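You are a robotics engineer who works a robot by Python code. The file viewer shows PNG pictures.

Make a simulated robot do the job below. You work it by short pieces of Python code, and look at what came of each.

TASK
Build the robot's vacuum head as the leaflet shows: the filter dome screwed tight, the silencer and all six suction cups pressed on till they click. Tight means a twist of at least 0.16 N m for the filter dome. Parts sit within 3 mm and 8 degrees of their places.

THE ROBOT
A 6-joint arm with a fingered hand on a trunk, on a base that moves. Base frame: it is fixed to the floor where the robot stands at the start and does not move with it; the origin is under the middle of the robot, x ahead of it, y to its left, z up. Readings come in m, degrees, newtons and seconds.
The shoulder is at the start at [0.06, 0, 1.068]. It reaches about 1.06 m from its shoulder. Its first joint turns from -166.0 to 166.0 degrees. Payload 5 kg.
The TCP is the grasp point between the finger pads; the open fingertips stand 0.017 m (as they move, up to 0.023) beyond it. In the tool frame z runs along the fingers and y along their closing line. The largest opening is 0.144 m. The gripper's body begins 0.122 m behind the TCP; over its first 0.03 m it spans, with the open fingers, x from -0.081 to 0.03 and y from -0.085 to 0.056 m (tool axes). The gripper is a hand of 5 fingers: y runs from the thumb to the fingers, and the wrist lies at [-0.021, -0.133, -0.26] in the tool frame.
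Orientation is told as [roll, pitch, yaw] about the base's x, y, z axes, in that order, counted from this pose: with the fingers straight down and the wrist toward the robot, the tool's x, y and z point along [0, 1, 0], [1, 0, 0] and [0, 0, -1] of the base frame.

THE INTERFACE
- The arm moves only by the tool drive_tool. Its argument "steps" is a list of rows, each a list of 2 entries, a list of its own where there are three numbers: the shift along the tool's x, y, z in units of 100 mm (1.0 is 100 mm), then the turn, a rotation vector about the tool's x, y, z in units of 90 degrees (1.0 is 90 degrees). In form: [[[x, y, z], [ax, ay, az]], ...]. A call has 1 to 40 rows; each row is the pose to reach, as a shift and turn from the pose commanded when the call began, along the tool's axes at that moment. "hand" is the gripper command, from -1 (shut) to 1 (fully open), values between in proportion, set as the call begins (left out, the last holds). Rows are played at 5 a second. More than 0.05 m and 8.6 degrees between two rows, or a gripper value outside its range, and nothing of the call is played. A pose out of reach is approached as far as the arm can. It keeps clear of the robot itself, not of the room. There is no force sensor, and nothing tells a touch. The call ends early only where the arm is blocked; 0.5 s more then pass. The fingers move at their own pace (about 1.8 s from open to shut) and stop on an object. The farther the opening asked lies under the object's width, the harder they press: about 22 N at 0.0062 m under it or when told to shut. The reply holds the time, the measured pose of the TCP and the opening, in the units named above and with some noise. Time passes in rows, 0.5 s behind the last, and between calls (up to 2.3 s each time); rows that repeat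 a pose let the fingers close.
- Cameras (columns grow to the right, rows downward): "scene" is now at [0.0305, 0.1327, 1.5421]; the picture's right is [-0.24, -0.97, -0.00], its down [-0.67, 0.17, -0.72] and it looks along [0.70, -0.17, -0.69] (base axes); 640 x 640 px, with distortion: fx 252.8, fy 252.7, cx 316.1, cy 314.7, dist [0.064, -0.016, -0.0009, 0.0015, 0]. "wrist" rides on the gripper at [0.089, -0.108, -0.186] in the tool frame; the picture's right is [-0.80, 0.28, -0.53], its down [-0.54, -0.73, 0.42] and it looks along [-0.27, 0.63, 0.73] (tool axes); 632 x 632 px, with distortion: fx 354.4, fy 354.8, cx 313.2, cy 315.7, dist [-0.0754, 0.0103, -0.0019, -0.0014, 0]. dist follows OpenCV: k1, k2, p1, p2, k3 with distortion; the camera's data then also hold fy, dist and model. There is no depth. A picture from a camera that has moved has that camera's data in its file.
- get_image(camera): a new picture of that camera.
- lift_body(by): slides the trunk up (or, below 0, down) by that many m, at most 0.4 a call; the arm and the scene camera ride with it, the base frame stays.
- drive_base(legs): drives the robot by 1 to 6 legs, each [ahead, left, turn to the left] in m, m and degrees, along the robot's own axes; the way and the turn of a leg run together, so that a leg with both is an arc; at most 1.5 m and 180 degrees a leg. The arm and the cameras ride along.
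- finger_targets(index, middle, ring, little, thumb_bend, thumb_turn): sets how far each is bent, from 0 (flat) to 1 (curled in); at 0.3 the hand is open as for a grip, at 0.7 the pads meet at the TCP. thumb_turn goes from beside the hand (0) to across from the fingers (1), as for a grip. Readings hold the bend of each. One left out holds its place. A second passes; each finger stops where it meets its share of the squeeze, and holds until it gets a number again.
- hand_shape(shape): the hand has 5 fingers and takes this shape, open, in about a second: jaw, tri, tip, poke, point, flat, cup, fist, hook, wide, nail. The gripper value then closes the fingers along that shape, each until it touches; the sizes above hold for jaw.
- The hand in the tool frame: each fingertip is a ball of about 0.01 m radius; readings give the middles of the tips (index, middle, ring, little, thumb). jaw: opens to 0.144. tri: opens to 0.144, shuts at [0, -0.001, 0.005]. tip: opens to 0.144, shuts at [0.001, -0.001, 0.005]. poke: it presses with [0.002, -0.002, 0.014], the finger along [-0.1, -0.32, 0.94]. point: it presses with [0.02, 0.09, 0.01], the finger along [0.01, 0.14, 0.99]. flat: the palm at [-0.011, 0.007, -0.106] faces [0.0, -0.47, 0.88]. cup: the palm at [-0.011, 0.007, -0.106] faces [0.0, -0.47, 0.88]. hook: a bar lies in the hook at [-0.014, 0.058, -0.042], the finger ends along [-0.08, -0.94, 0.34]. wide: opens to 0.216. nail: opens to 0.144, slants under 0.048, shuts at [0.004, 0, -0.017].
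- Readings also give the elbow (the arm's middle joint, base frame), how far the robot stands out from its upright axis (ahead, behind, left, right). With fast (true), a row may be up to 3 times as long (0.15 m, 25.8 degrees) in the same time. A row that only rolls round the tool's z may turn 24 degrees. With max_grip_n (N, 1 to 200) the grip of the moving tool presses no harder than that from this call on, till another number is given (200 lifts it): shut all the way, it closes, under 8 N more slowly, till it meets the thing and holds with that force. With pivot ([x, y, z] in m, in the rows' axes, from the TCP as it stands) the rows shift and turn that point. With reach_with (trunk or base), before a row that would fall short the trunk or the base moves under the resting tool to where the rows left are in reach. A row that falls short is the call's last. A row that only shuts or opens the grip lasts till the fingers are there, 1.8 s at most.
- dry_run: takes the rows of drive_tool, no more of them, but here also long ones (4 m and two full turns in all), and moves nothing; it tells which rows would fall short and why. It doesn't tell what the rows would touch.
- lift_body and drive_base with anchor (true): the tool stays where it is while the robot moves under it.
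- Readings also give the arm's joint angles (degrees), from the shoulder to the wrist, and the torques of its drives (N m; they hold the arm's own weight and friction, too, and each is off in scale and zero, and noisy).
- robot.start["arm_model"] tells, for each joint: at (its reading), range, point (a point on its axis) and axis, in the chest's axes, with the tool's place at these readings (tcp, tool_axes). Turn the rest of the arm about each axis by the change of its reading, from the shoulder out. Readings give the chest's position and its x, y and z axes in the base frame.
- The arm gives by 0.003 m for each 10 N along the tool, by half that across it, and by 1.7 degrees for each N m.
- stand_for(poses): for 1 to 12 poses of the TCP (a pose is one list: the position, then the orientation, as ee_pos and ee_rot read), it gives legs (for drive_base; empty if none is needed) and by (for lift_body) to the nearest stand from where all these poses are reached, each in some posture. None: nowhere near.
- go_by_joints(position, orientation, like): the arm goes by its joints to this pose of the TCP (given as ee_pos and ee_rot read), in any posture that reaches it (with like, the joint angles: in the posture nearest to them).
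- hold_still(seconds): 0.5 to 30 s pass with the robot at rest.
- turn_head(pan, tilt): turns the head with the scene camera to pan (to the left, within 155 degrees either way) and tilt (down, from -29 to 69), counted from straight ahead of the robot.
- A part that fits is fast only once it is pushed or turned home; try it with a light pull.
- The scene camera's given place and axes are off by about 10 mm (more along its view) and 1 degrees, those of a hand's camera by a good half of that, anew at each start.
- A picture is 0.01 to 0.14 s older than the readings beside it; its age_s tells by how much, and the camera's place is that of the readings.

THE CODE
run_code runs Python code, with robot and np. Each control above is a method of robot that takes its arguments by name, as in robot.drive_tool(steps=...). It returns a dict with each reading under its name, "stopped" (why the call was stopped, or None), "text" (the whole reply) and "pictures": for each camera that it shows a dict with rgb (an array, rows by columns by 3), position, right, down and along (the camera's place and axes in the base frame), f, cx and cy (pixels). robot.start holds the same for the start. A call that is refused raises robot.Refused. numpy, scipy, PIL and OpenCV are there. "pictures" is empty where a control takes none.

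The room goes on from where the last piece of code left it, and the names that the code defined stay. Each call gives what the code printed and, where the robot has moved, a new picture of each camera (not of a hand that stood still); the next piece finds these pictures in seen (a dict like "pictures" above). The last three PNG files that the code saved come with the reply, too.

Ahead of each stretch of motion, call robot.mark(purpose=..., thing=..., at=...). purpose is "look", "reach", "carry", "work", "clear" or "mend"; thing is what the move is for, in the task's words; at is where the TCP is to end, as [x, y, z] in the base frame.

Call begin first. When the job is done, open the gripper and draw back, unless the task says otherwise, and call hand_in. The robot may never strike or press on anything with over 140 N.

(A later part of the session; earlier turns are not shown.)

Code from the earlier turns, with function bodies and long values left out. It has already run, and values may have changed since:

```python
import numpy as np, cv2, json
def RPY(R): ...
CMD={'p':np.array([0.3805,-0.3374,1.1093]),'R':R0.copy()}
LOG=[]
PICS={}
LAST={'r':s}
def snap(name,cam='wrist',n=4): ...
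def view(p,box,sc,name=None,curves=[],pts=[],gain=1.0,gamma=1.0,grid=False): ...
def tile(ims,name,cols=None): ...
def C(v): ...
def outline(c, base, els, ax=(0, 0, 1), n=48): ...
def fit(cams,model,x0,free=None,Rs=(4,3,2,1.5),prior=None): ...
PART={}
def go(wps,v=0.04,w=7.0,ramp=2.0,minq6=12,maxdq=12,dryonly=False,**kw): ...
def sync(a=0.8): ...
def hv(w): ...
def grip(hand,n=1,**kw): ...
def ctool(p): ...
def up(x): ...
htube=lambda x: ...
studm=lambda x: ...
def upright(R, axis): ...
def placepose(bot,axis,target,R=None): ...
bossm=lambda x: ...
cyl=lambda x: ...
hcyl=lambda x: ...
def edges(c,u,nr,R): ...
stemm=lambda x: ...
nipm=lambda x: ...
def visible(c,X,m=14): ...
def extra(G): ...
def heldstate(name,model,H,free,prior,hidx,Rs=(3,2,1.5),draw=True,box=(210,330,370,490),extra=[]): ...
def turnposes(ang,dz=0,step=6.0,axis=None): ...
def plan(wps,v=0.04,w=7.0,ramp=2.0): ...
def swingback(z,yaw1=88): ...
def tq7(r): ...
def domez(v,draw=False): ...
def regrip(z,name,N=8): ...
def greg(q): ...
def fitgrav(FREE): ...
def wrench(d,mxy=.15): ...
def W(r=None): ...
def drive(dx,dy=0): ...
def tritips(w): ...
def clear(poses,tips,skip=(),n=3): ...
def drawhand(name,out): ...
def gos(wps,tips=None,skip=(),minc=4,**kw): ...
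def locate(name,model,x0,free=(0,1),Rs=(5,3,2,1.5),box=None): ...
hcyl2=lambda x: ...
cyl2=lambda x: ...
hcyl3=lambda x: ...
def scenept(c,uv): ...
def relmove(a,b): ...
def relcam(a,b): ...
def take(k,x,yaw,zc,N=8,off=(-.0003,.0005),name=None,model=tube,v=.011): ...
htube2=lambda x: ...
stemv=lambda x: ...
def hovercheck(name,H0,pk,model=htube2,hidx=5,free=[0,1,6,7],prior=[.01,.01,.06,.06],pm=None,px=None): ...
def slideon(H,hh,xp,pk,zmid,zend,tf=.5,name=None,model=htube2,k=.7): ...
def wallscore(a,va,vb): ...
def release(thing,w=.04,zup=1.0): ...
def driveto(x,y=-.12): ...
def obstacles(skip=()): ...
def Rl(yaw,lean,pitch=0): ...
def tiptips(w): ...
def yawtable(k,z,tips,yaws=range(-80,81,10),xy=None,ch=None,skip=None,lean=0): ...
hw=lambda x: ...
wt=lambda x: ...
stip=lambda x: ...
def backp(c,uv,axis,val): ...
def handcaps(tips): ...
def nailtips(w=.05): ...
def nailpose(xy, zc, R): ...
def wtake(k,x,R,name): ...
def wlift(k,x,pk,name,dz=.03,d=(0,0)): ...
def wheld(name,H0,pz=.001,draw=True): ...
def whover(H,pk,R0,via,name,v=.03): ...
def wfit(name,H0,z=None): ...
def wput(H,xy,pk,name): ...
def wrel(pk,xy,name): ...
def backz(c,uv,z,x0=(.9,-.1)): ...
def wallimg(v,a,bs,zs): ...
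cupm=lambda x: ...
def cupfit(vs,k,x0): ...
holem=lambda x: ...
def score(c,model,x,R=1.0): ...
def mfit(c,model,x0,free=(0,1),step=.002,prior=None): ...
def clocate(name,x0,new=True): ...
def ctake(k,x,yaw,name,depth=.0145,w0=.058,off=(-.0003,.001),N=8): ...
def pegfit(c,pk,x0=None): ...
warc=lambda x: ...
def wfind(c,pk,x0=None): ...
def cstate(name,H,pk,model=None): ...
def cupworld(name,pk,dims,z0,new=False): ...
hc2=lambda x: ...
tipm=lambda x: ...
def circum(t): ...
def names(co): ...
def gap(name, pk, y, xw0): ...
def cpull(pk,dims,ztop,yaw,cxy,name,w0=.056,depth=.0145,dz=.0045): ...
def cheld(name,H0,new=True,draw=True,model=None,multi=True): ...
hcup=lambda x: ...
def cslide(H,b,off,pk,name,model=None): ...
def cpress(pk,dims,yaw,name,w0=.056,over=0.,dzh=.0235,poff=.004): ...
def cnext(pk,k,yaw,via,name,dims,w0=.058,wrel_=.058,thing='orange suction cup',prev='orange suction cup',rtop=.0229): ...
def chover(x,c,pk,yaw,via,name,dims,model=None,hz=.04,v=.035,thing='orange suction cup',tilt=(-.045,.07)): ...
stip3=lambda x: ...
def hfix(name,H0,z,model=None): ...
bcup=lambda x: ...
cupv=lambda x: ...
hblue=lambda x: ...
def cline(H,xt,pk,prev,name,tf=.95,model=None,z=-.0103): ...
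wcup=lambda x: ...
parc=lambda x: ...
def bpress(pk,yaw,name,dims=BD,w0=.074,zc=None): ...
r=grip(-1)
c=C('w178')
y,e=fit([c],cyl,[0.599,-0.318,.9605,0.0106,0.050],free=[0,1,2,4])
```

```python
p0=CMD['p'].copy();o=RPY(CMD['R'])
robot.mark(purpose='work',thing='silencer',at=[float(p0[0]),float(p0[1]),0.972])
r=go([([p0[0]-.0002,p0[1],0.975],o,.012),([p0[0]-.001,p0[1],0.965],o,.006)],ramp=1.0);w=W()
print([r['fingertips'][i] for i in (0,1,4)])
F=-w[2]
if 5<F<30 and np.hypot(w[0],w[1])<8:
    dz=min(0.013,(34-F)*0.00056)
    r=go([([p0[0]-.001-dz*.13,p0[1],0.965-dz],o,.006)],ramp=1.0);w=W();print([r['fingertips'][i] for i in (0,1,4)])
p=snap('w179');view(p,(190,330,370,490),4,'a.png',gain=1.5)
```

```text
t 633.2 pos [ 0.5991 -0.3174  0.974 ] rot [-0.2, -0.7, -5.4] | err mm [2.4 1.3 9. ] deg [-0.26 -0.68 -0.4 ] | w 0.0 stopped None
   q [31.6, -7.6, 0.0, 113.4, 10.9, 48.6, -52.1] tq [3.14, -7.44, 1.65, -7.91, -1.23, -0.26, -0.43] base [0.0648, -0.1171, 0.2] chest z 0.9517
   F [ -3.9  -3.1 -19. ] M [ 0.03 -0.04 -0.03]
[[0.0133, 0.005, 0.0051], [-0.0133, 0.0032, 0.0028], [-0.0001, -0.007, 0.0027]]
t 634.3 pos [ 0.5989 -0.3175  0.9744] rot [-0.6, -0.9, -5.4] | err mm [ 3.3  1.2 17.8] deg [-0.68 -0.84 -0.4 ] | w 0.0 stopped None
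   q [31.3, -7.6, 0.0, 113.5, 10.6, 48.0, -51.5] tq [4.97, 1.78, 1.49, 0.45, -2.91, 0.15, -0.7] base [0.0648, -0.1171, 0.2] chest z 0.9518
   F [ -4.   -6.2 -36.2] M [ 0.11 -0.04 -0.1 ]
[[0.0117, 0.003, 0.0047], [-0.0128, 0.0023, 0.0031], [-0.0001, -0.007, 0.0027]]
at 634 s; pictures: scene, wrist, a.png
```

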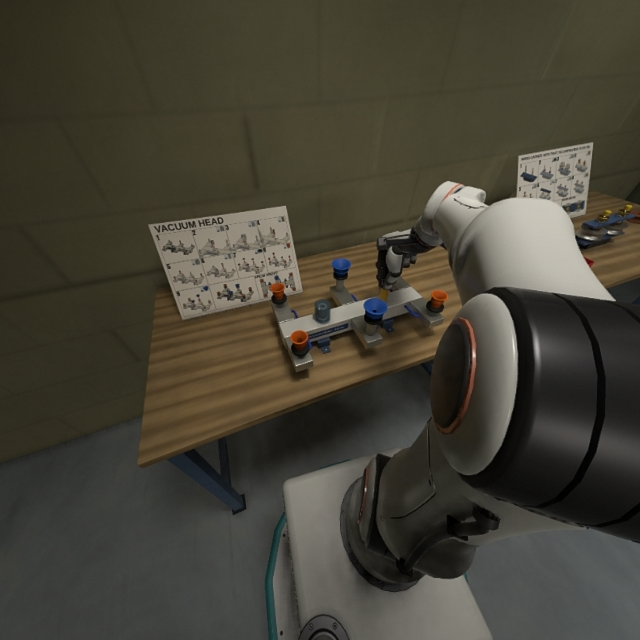

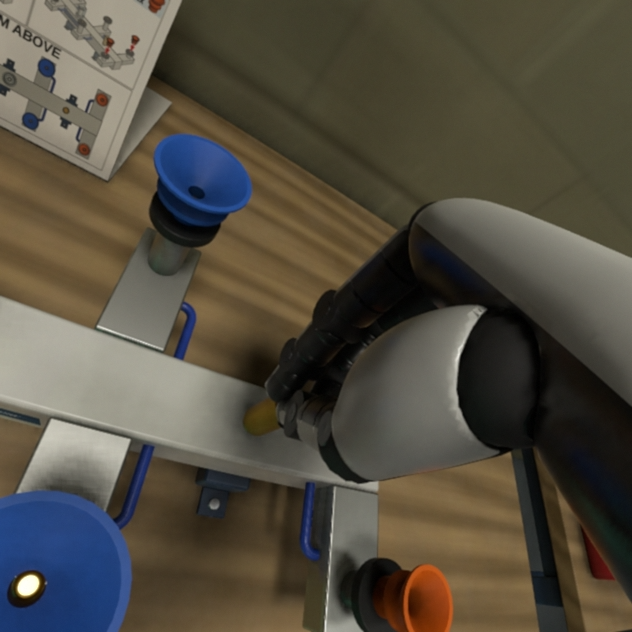

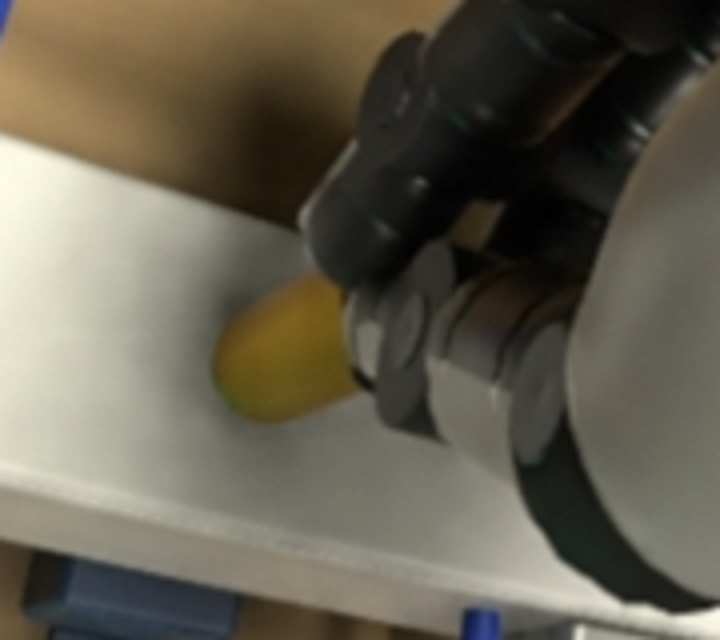

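```python
o=(0,0,-5)
robot.mark(purpose='reach',thing='silencer',at=[0.6008,-0.3187,0.947])
r=go([([p0[0],p0[1],0.975],o,.012),([0.5995,-0.3187,0.984],o,.02)],ramp=1.0);W()
r=grip(hv(0.045));
tp=np.array(r['fingertips'])
if tp[0,1]>.027 and tp[1,1]>.027 and tp[4,1]<-.027:
    r=gos([([0.6008,-0.3187,0.947],o,.02)],skip=['nip'],ramp=1.0);W()
    p=snap('w180');c=C('w180')
    y,e=fit([c],cyl,[0.5998,-0.3186,0.958,0.0106,0.0495],free=[0,1]);print(y,round(e,2),'tool',(y[:3]-c['T'])@c['TR'])
    u,nr=outline(c,*cyl(y));m=u.mean(0);view(p,(m[0]-80,m[1]-80,m[0]+80,m[1]+80),4,'a.png',curves=[u],gain=1.5)
```

```text
t 636.0 pos [ 0.6019 -0.3182  0.9832] rot [-0.2, 0.0, -5.4] | err mm [ 2.4  0.5 -0.8] deg [-0.2   0.02 -0.4 ] | w 0.0 stopped None
   q [31.2, -7.2, 0.0, 111.6, 8.7, 50.7, -50.8] tq [0.2, -17.3, 1.0, -18.57, 1.14, -1.08, 0.05] base [0.0647, -0.1172, 0.2] chest z 0.9508
   F [ 0.4  0.4 -0. ] M [-0.07  0.03 -0.04]
t 637.2 pos [ 0.6019 -0.3182  0.983 ] rot [-0.2, 0.0, -5.4] | err mm [ 2.4  0.5 -1. ] deg [-0.2   0.02 -0.4 ] | w 0.0453 stopped None
   q [31.2, -7.2, 0.0, 111.6, 8.7, 50.7, -50.8] tq [0.31, -17.1, 1.23, -18.62, 1.04, -1.06, 0.01] base [0.0648, -0.1171, 0.2] chest z 0.9509
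   tips [[0.0119, 0.0329, 0.0063], [-0.0121, 0.0327, 0.0058], [0.0001, -0.0338, 0.0044]]
   clear [('beam', 24, 0), ('FR', 53, 3), ('NM', 53, 10)]
t 638.2 pos [ 0.6019 -0.3179  0.9438] rot [-0.2, 0.1, -5.4] | err mm [ 1.1  0.8 -3.2] deg [-0.19  0.12 -0.4 ] | w 0.0455 stopped None
   q [31.1, -5.8, 0.0, 115.6, 12.7, 44.8, -52.2] tq [0.42, -18.02, 1.35, -18.14, 1.22, -1.05, 0.0] base [0.0648, -0.1171, 0.2] chest z 0.9509
   F [0.2 0.4 0.2] M [-0.02 -0.03  0.03]
[ 0.6005 -0.3186  0.958   0.0106  0.0495] 0.3 tool [-0.0011 -0.0011 -0.0142]
at 638 s; pictures: scene, wrist, a.png
```

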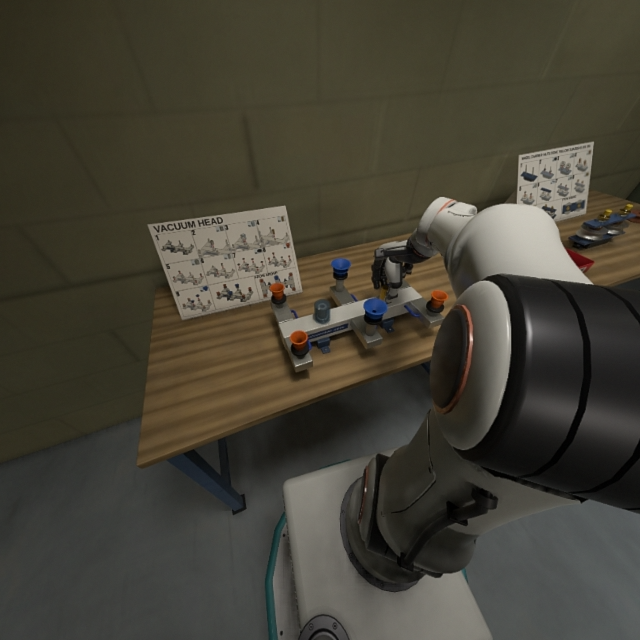

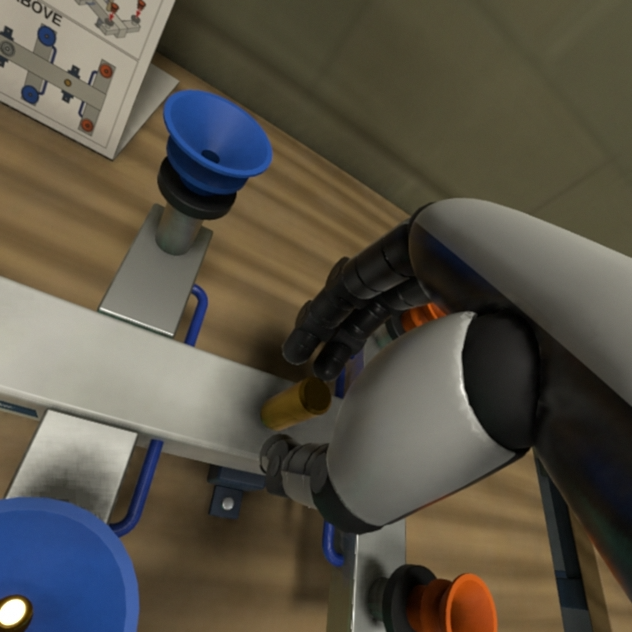

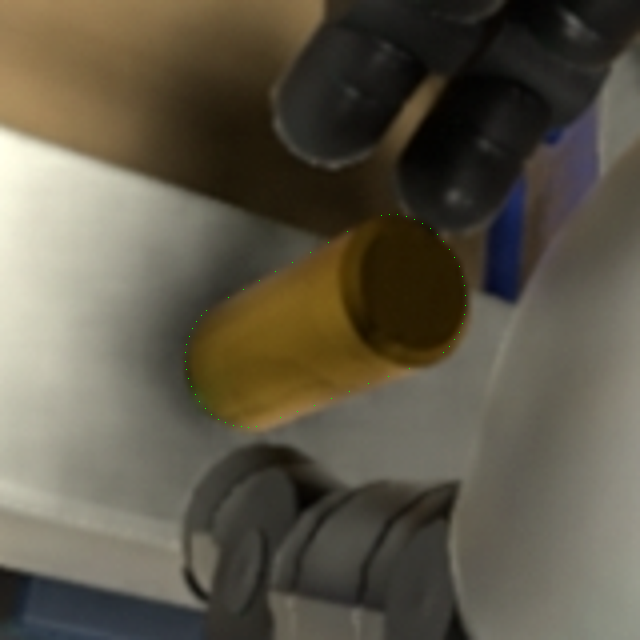

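```python
sync()
robot.mark(purpose='work',thing='silencer',at=[float(a) for a in CMD['p']+[0,0,.001]])
r=grip(-1,max_grip_n=10);w=W();snap('w181')
if np.hypot(w[0],w[1])<2.5 and r['gripper_width']<.02:
    r=go([(CMD['p']+[0,0,.004],None,.004)],ramp=1.0);w=W();print([r['fingertips'][i] for i in (0,1,4)])
    snap('w182');print(relmove('w181','w182'))
    tile([view(PICS[k],(230,330,370,470),4,gain=1.6) for k in ('w181','w182')],'a.png')
```

```text
t 639.9 pos [ 0.602  -0.3176  0.9439] rot [-0.2, 0.0, -5.4] | err mm [ 0.5  0.2 -0.6] deg [-0.06 -0.04 -0.08] | w 0.0135 stopped None
   q [31.1, -5.9, 0.0, 115.7, 12.7, 44.8, -52.1] tq [1.26, -17.37, 1.31, -18.14, 1.04, -1.01, -0.08] base [0.0648, -0.1171, 0.2] chest z 0.9508
   tips [[0.0127, 0.0117, 0.0059], [-0.0119, 0.0144, 0.0049], [-0.0004, -0.0223, 0.0041]]
   F [-0.7 -0.6  0.1] M [ 0.08 -0.02  0.11]
t 640.8 pos [ 0.6008 -0.3179  0.946 ] rot [-0.1, 0.1, -5.4] | err mm [-0.7 -0.1 -2.5] deg [ 0.05  0.05 -0.08] | w 0.0107 stopped None
   q [31.0, -5.9, 0.0, 115.5, 12.5, 45.1, -52.0] tq [1.16, -20.16, 1.45, -21.53, 1.4, -1.75, 0.0] base [0.0647, -0.1171, 0.2] chest z 0.9508
   F [ 1.1 -1.4  5.3] M [0.02 0.   0.06]
[[0.0125, 0.0108, 0.0064], [-0.0127, 0.0142, 0.0054], [0.0003, -0.0205, 0.004]]
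(array([0.07, 0.53, 1.45]), array([0.06, 0.03, 0.  ]), 154, 0.06)
at 641 s; pictures: scene, wrist, a.png
```

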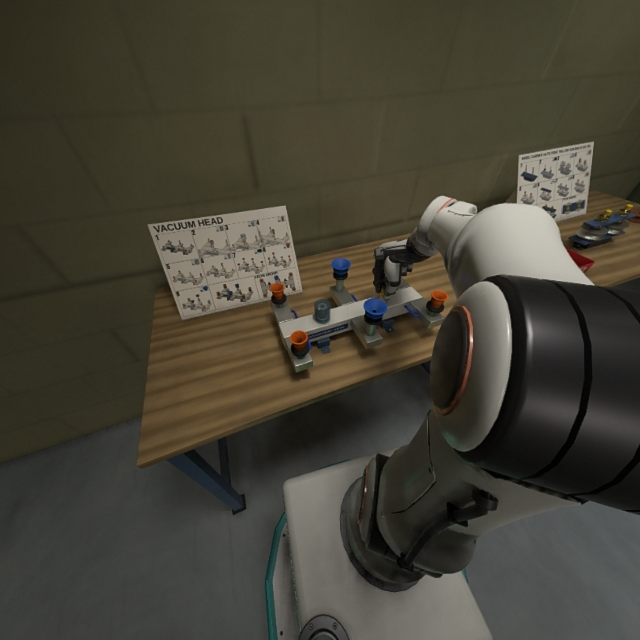

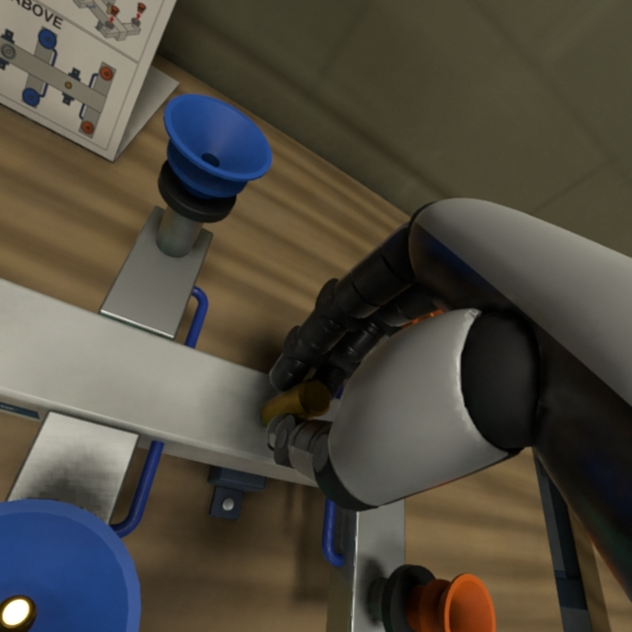

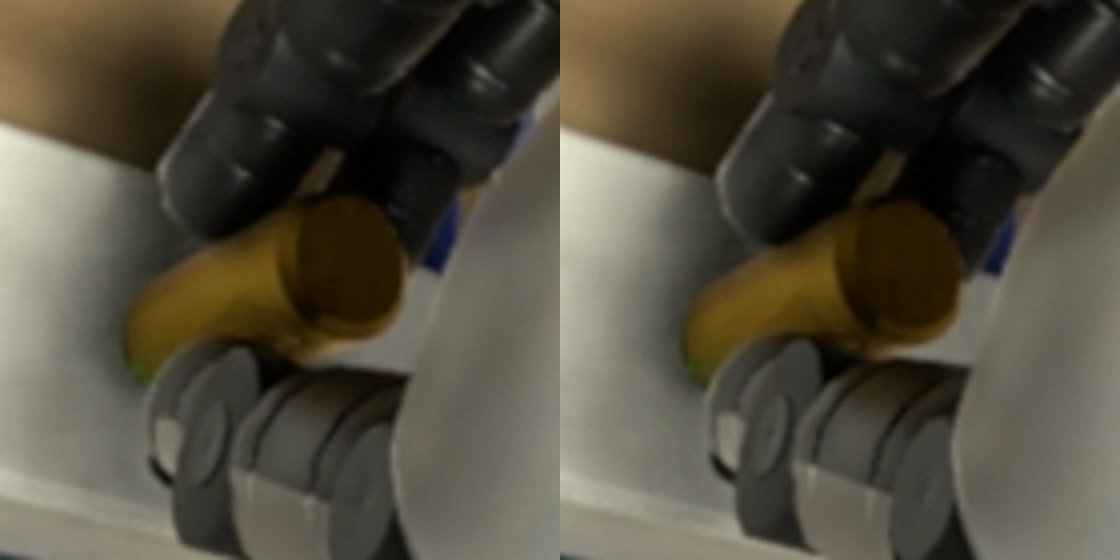

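```python
robot.mark(purpose='clear',thing='silencer',at=[0.60,-0.32,1.15])
r=grip(hv(0.05),max_grip_n=200);W()
tp=np.array(r['fingertips'])
if tp[0,1]>.027 and tp[1,1]>.027 and tp[4,1]<-.027:
    r=gos([([CMD['p'][0],CMD['p'][1],0.99],(0,0,-5),.025),([0.60,-0.32,1.15],(0,0,-5),.04)],tips=tritips(0.10),skip=['nip'],hand=1);W()
    print(r['gripper_width'],r['fingertips'])
```

```text
t 642.5 pos [ 0.6025 -0.3177  0.9484] rot [-0.2, 0.0, -5.4] | err mm [ 1.   0.1 -0.1] deg [-0.06 -0.04 -0.08] | w 0.0501 stopped None
   q [31.1, -6.0, 0.0, 115.2, 12.3, 45.4, -52.0] tq [0.77, -17.91, 1.26, -18.16, 1.06, -1.01, 0.05] base [0.0648, -0.1172, 0.2] chest z 0.9509
   tips [[0.0124, 0.0351, 0.0065], [-0.012, 0.0346, 0.0057], [0.0001, -0.0366, 0.0042]]
   F [-0.7  0.1  0.4] M [-0.03 -0.   -0.07]
   clear [('beam', 41, 2), ('NM', 46, 10), ('FR', 47, 2)]
t 644.5 pos [ 0.5991 -0.3207  1.1513] rot [-0.2, 0.0, -4.9] | err mm [-0.9 -0.7  1.3] deg [-0.2   0.02  0.1 ] | w 0.1364 stopped None
   q [31.7, -5.7, 0.0, 86.4, -5.2, 78.2, -51.1] tq [1.02, -17.23, 1.38, -18.19, 1.17, -0.96, -0.09] base [0.0648, -0.1171, 0.2] chest z 0.9508
   F [-0.2 -0.3 -0.7] M [ 0.1  -0.01  0.16]
0.1364 [[0.0139, 0.0818, 0.005], [-0.0122, 0.0824, 0.0056], [-0.0355, -0.0098, -0.0786], [-0.0523, -0.0127, -0.0887], [-0.0005, -0.0831, 0.0029]]
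at 645 s; pictures: scene, wrist
```

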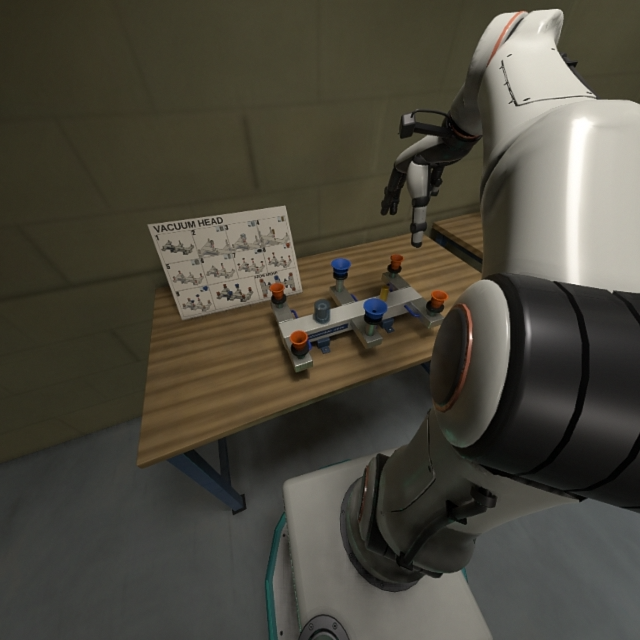

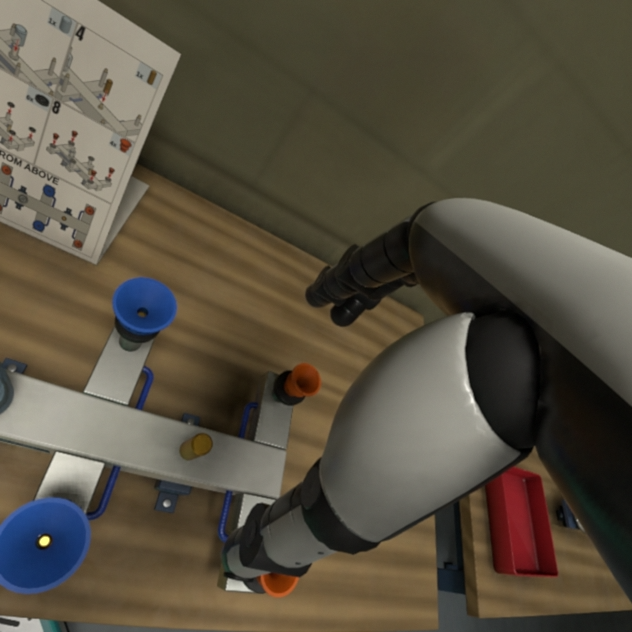

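```python
p=snap('w183');s=snap('s_end',cam='scene',n=8)
y,s_,e=mfit(C('w183'),cyl,[0.5998,-0.3186,0.958,0.0106,0.0495]);print('after',y)
y,s_,e=mfit(C('w177'),cyl,[0.5998,-0.3186,0.958,0.0106,0.0495]);print('before',y)
view(s,(140,195,470,390),4,'a.png',gain=1.3)
tile([view(PICS[k],(0,260,340,620),2,gain=1.3) for k in ('w177','w183')],'b.png')
```

```text
after [ 0.6    -0.3193  0.958   0.0106  0.0495]
before [ 0.6001 -0.3194  0.958   0.0106  0.0495]
at 648 s; pictures: a.png, b.png
```

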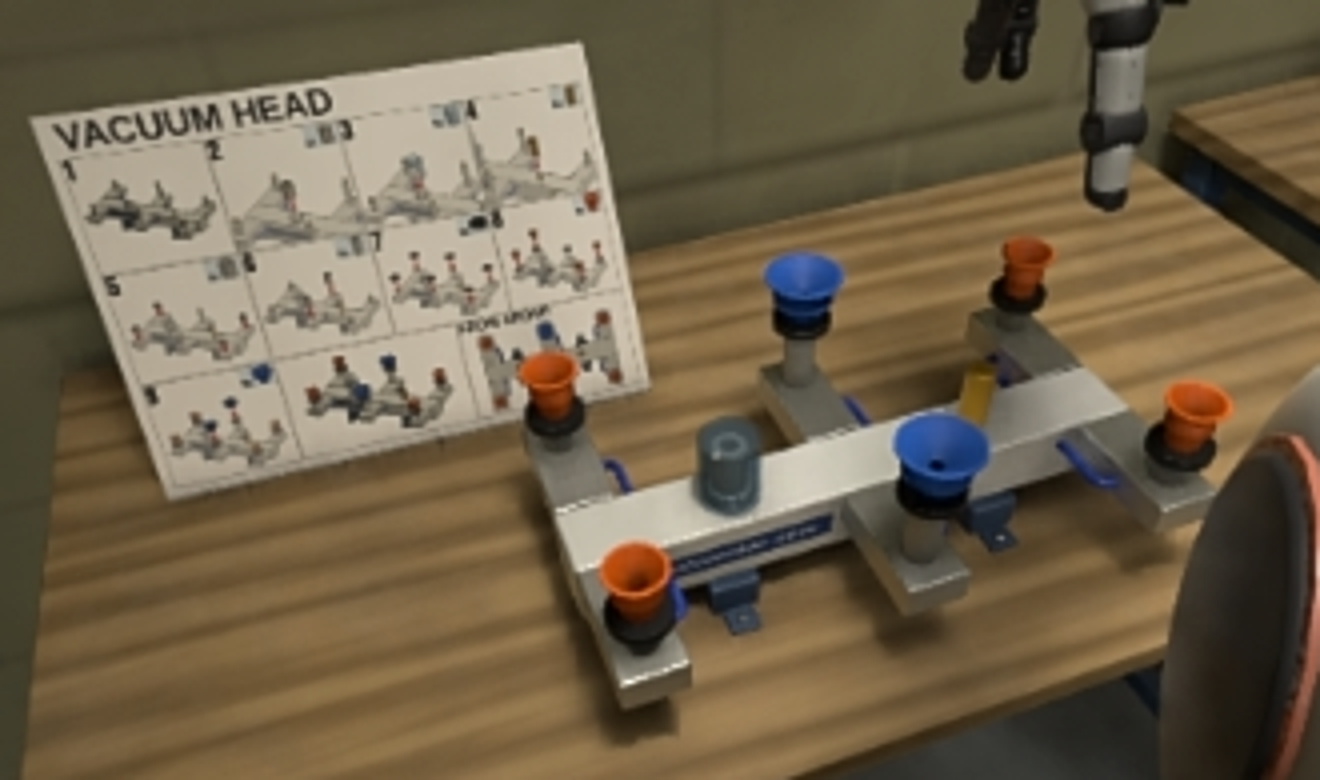

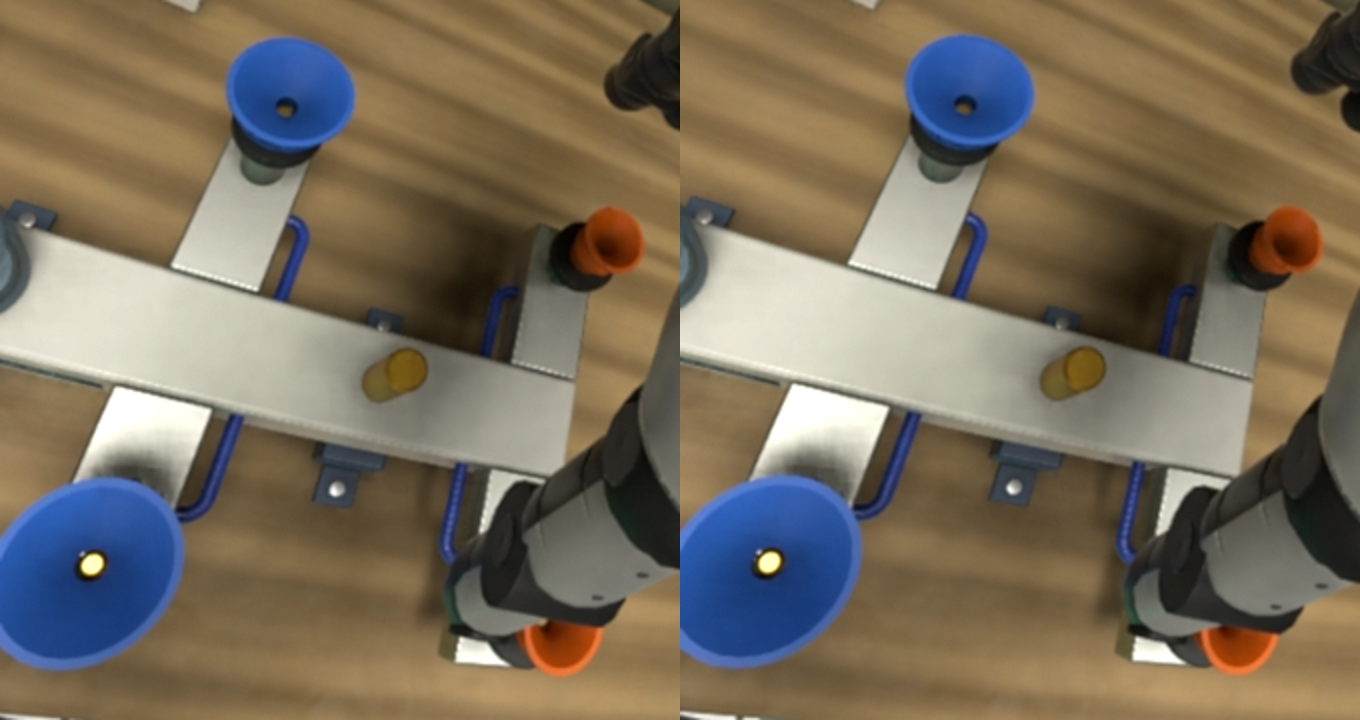

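Request:
hand_in()

```text
Handed in.
```

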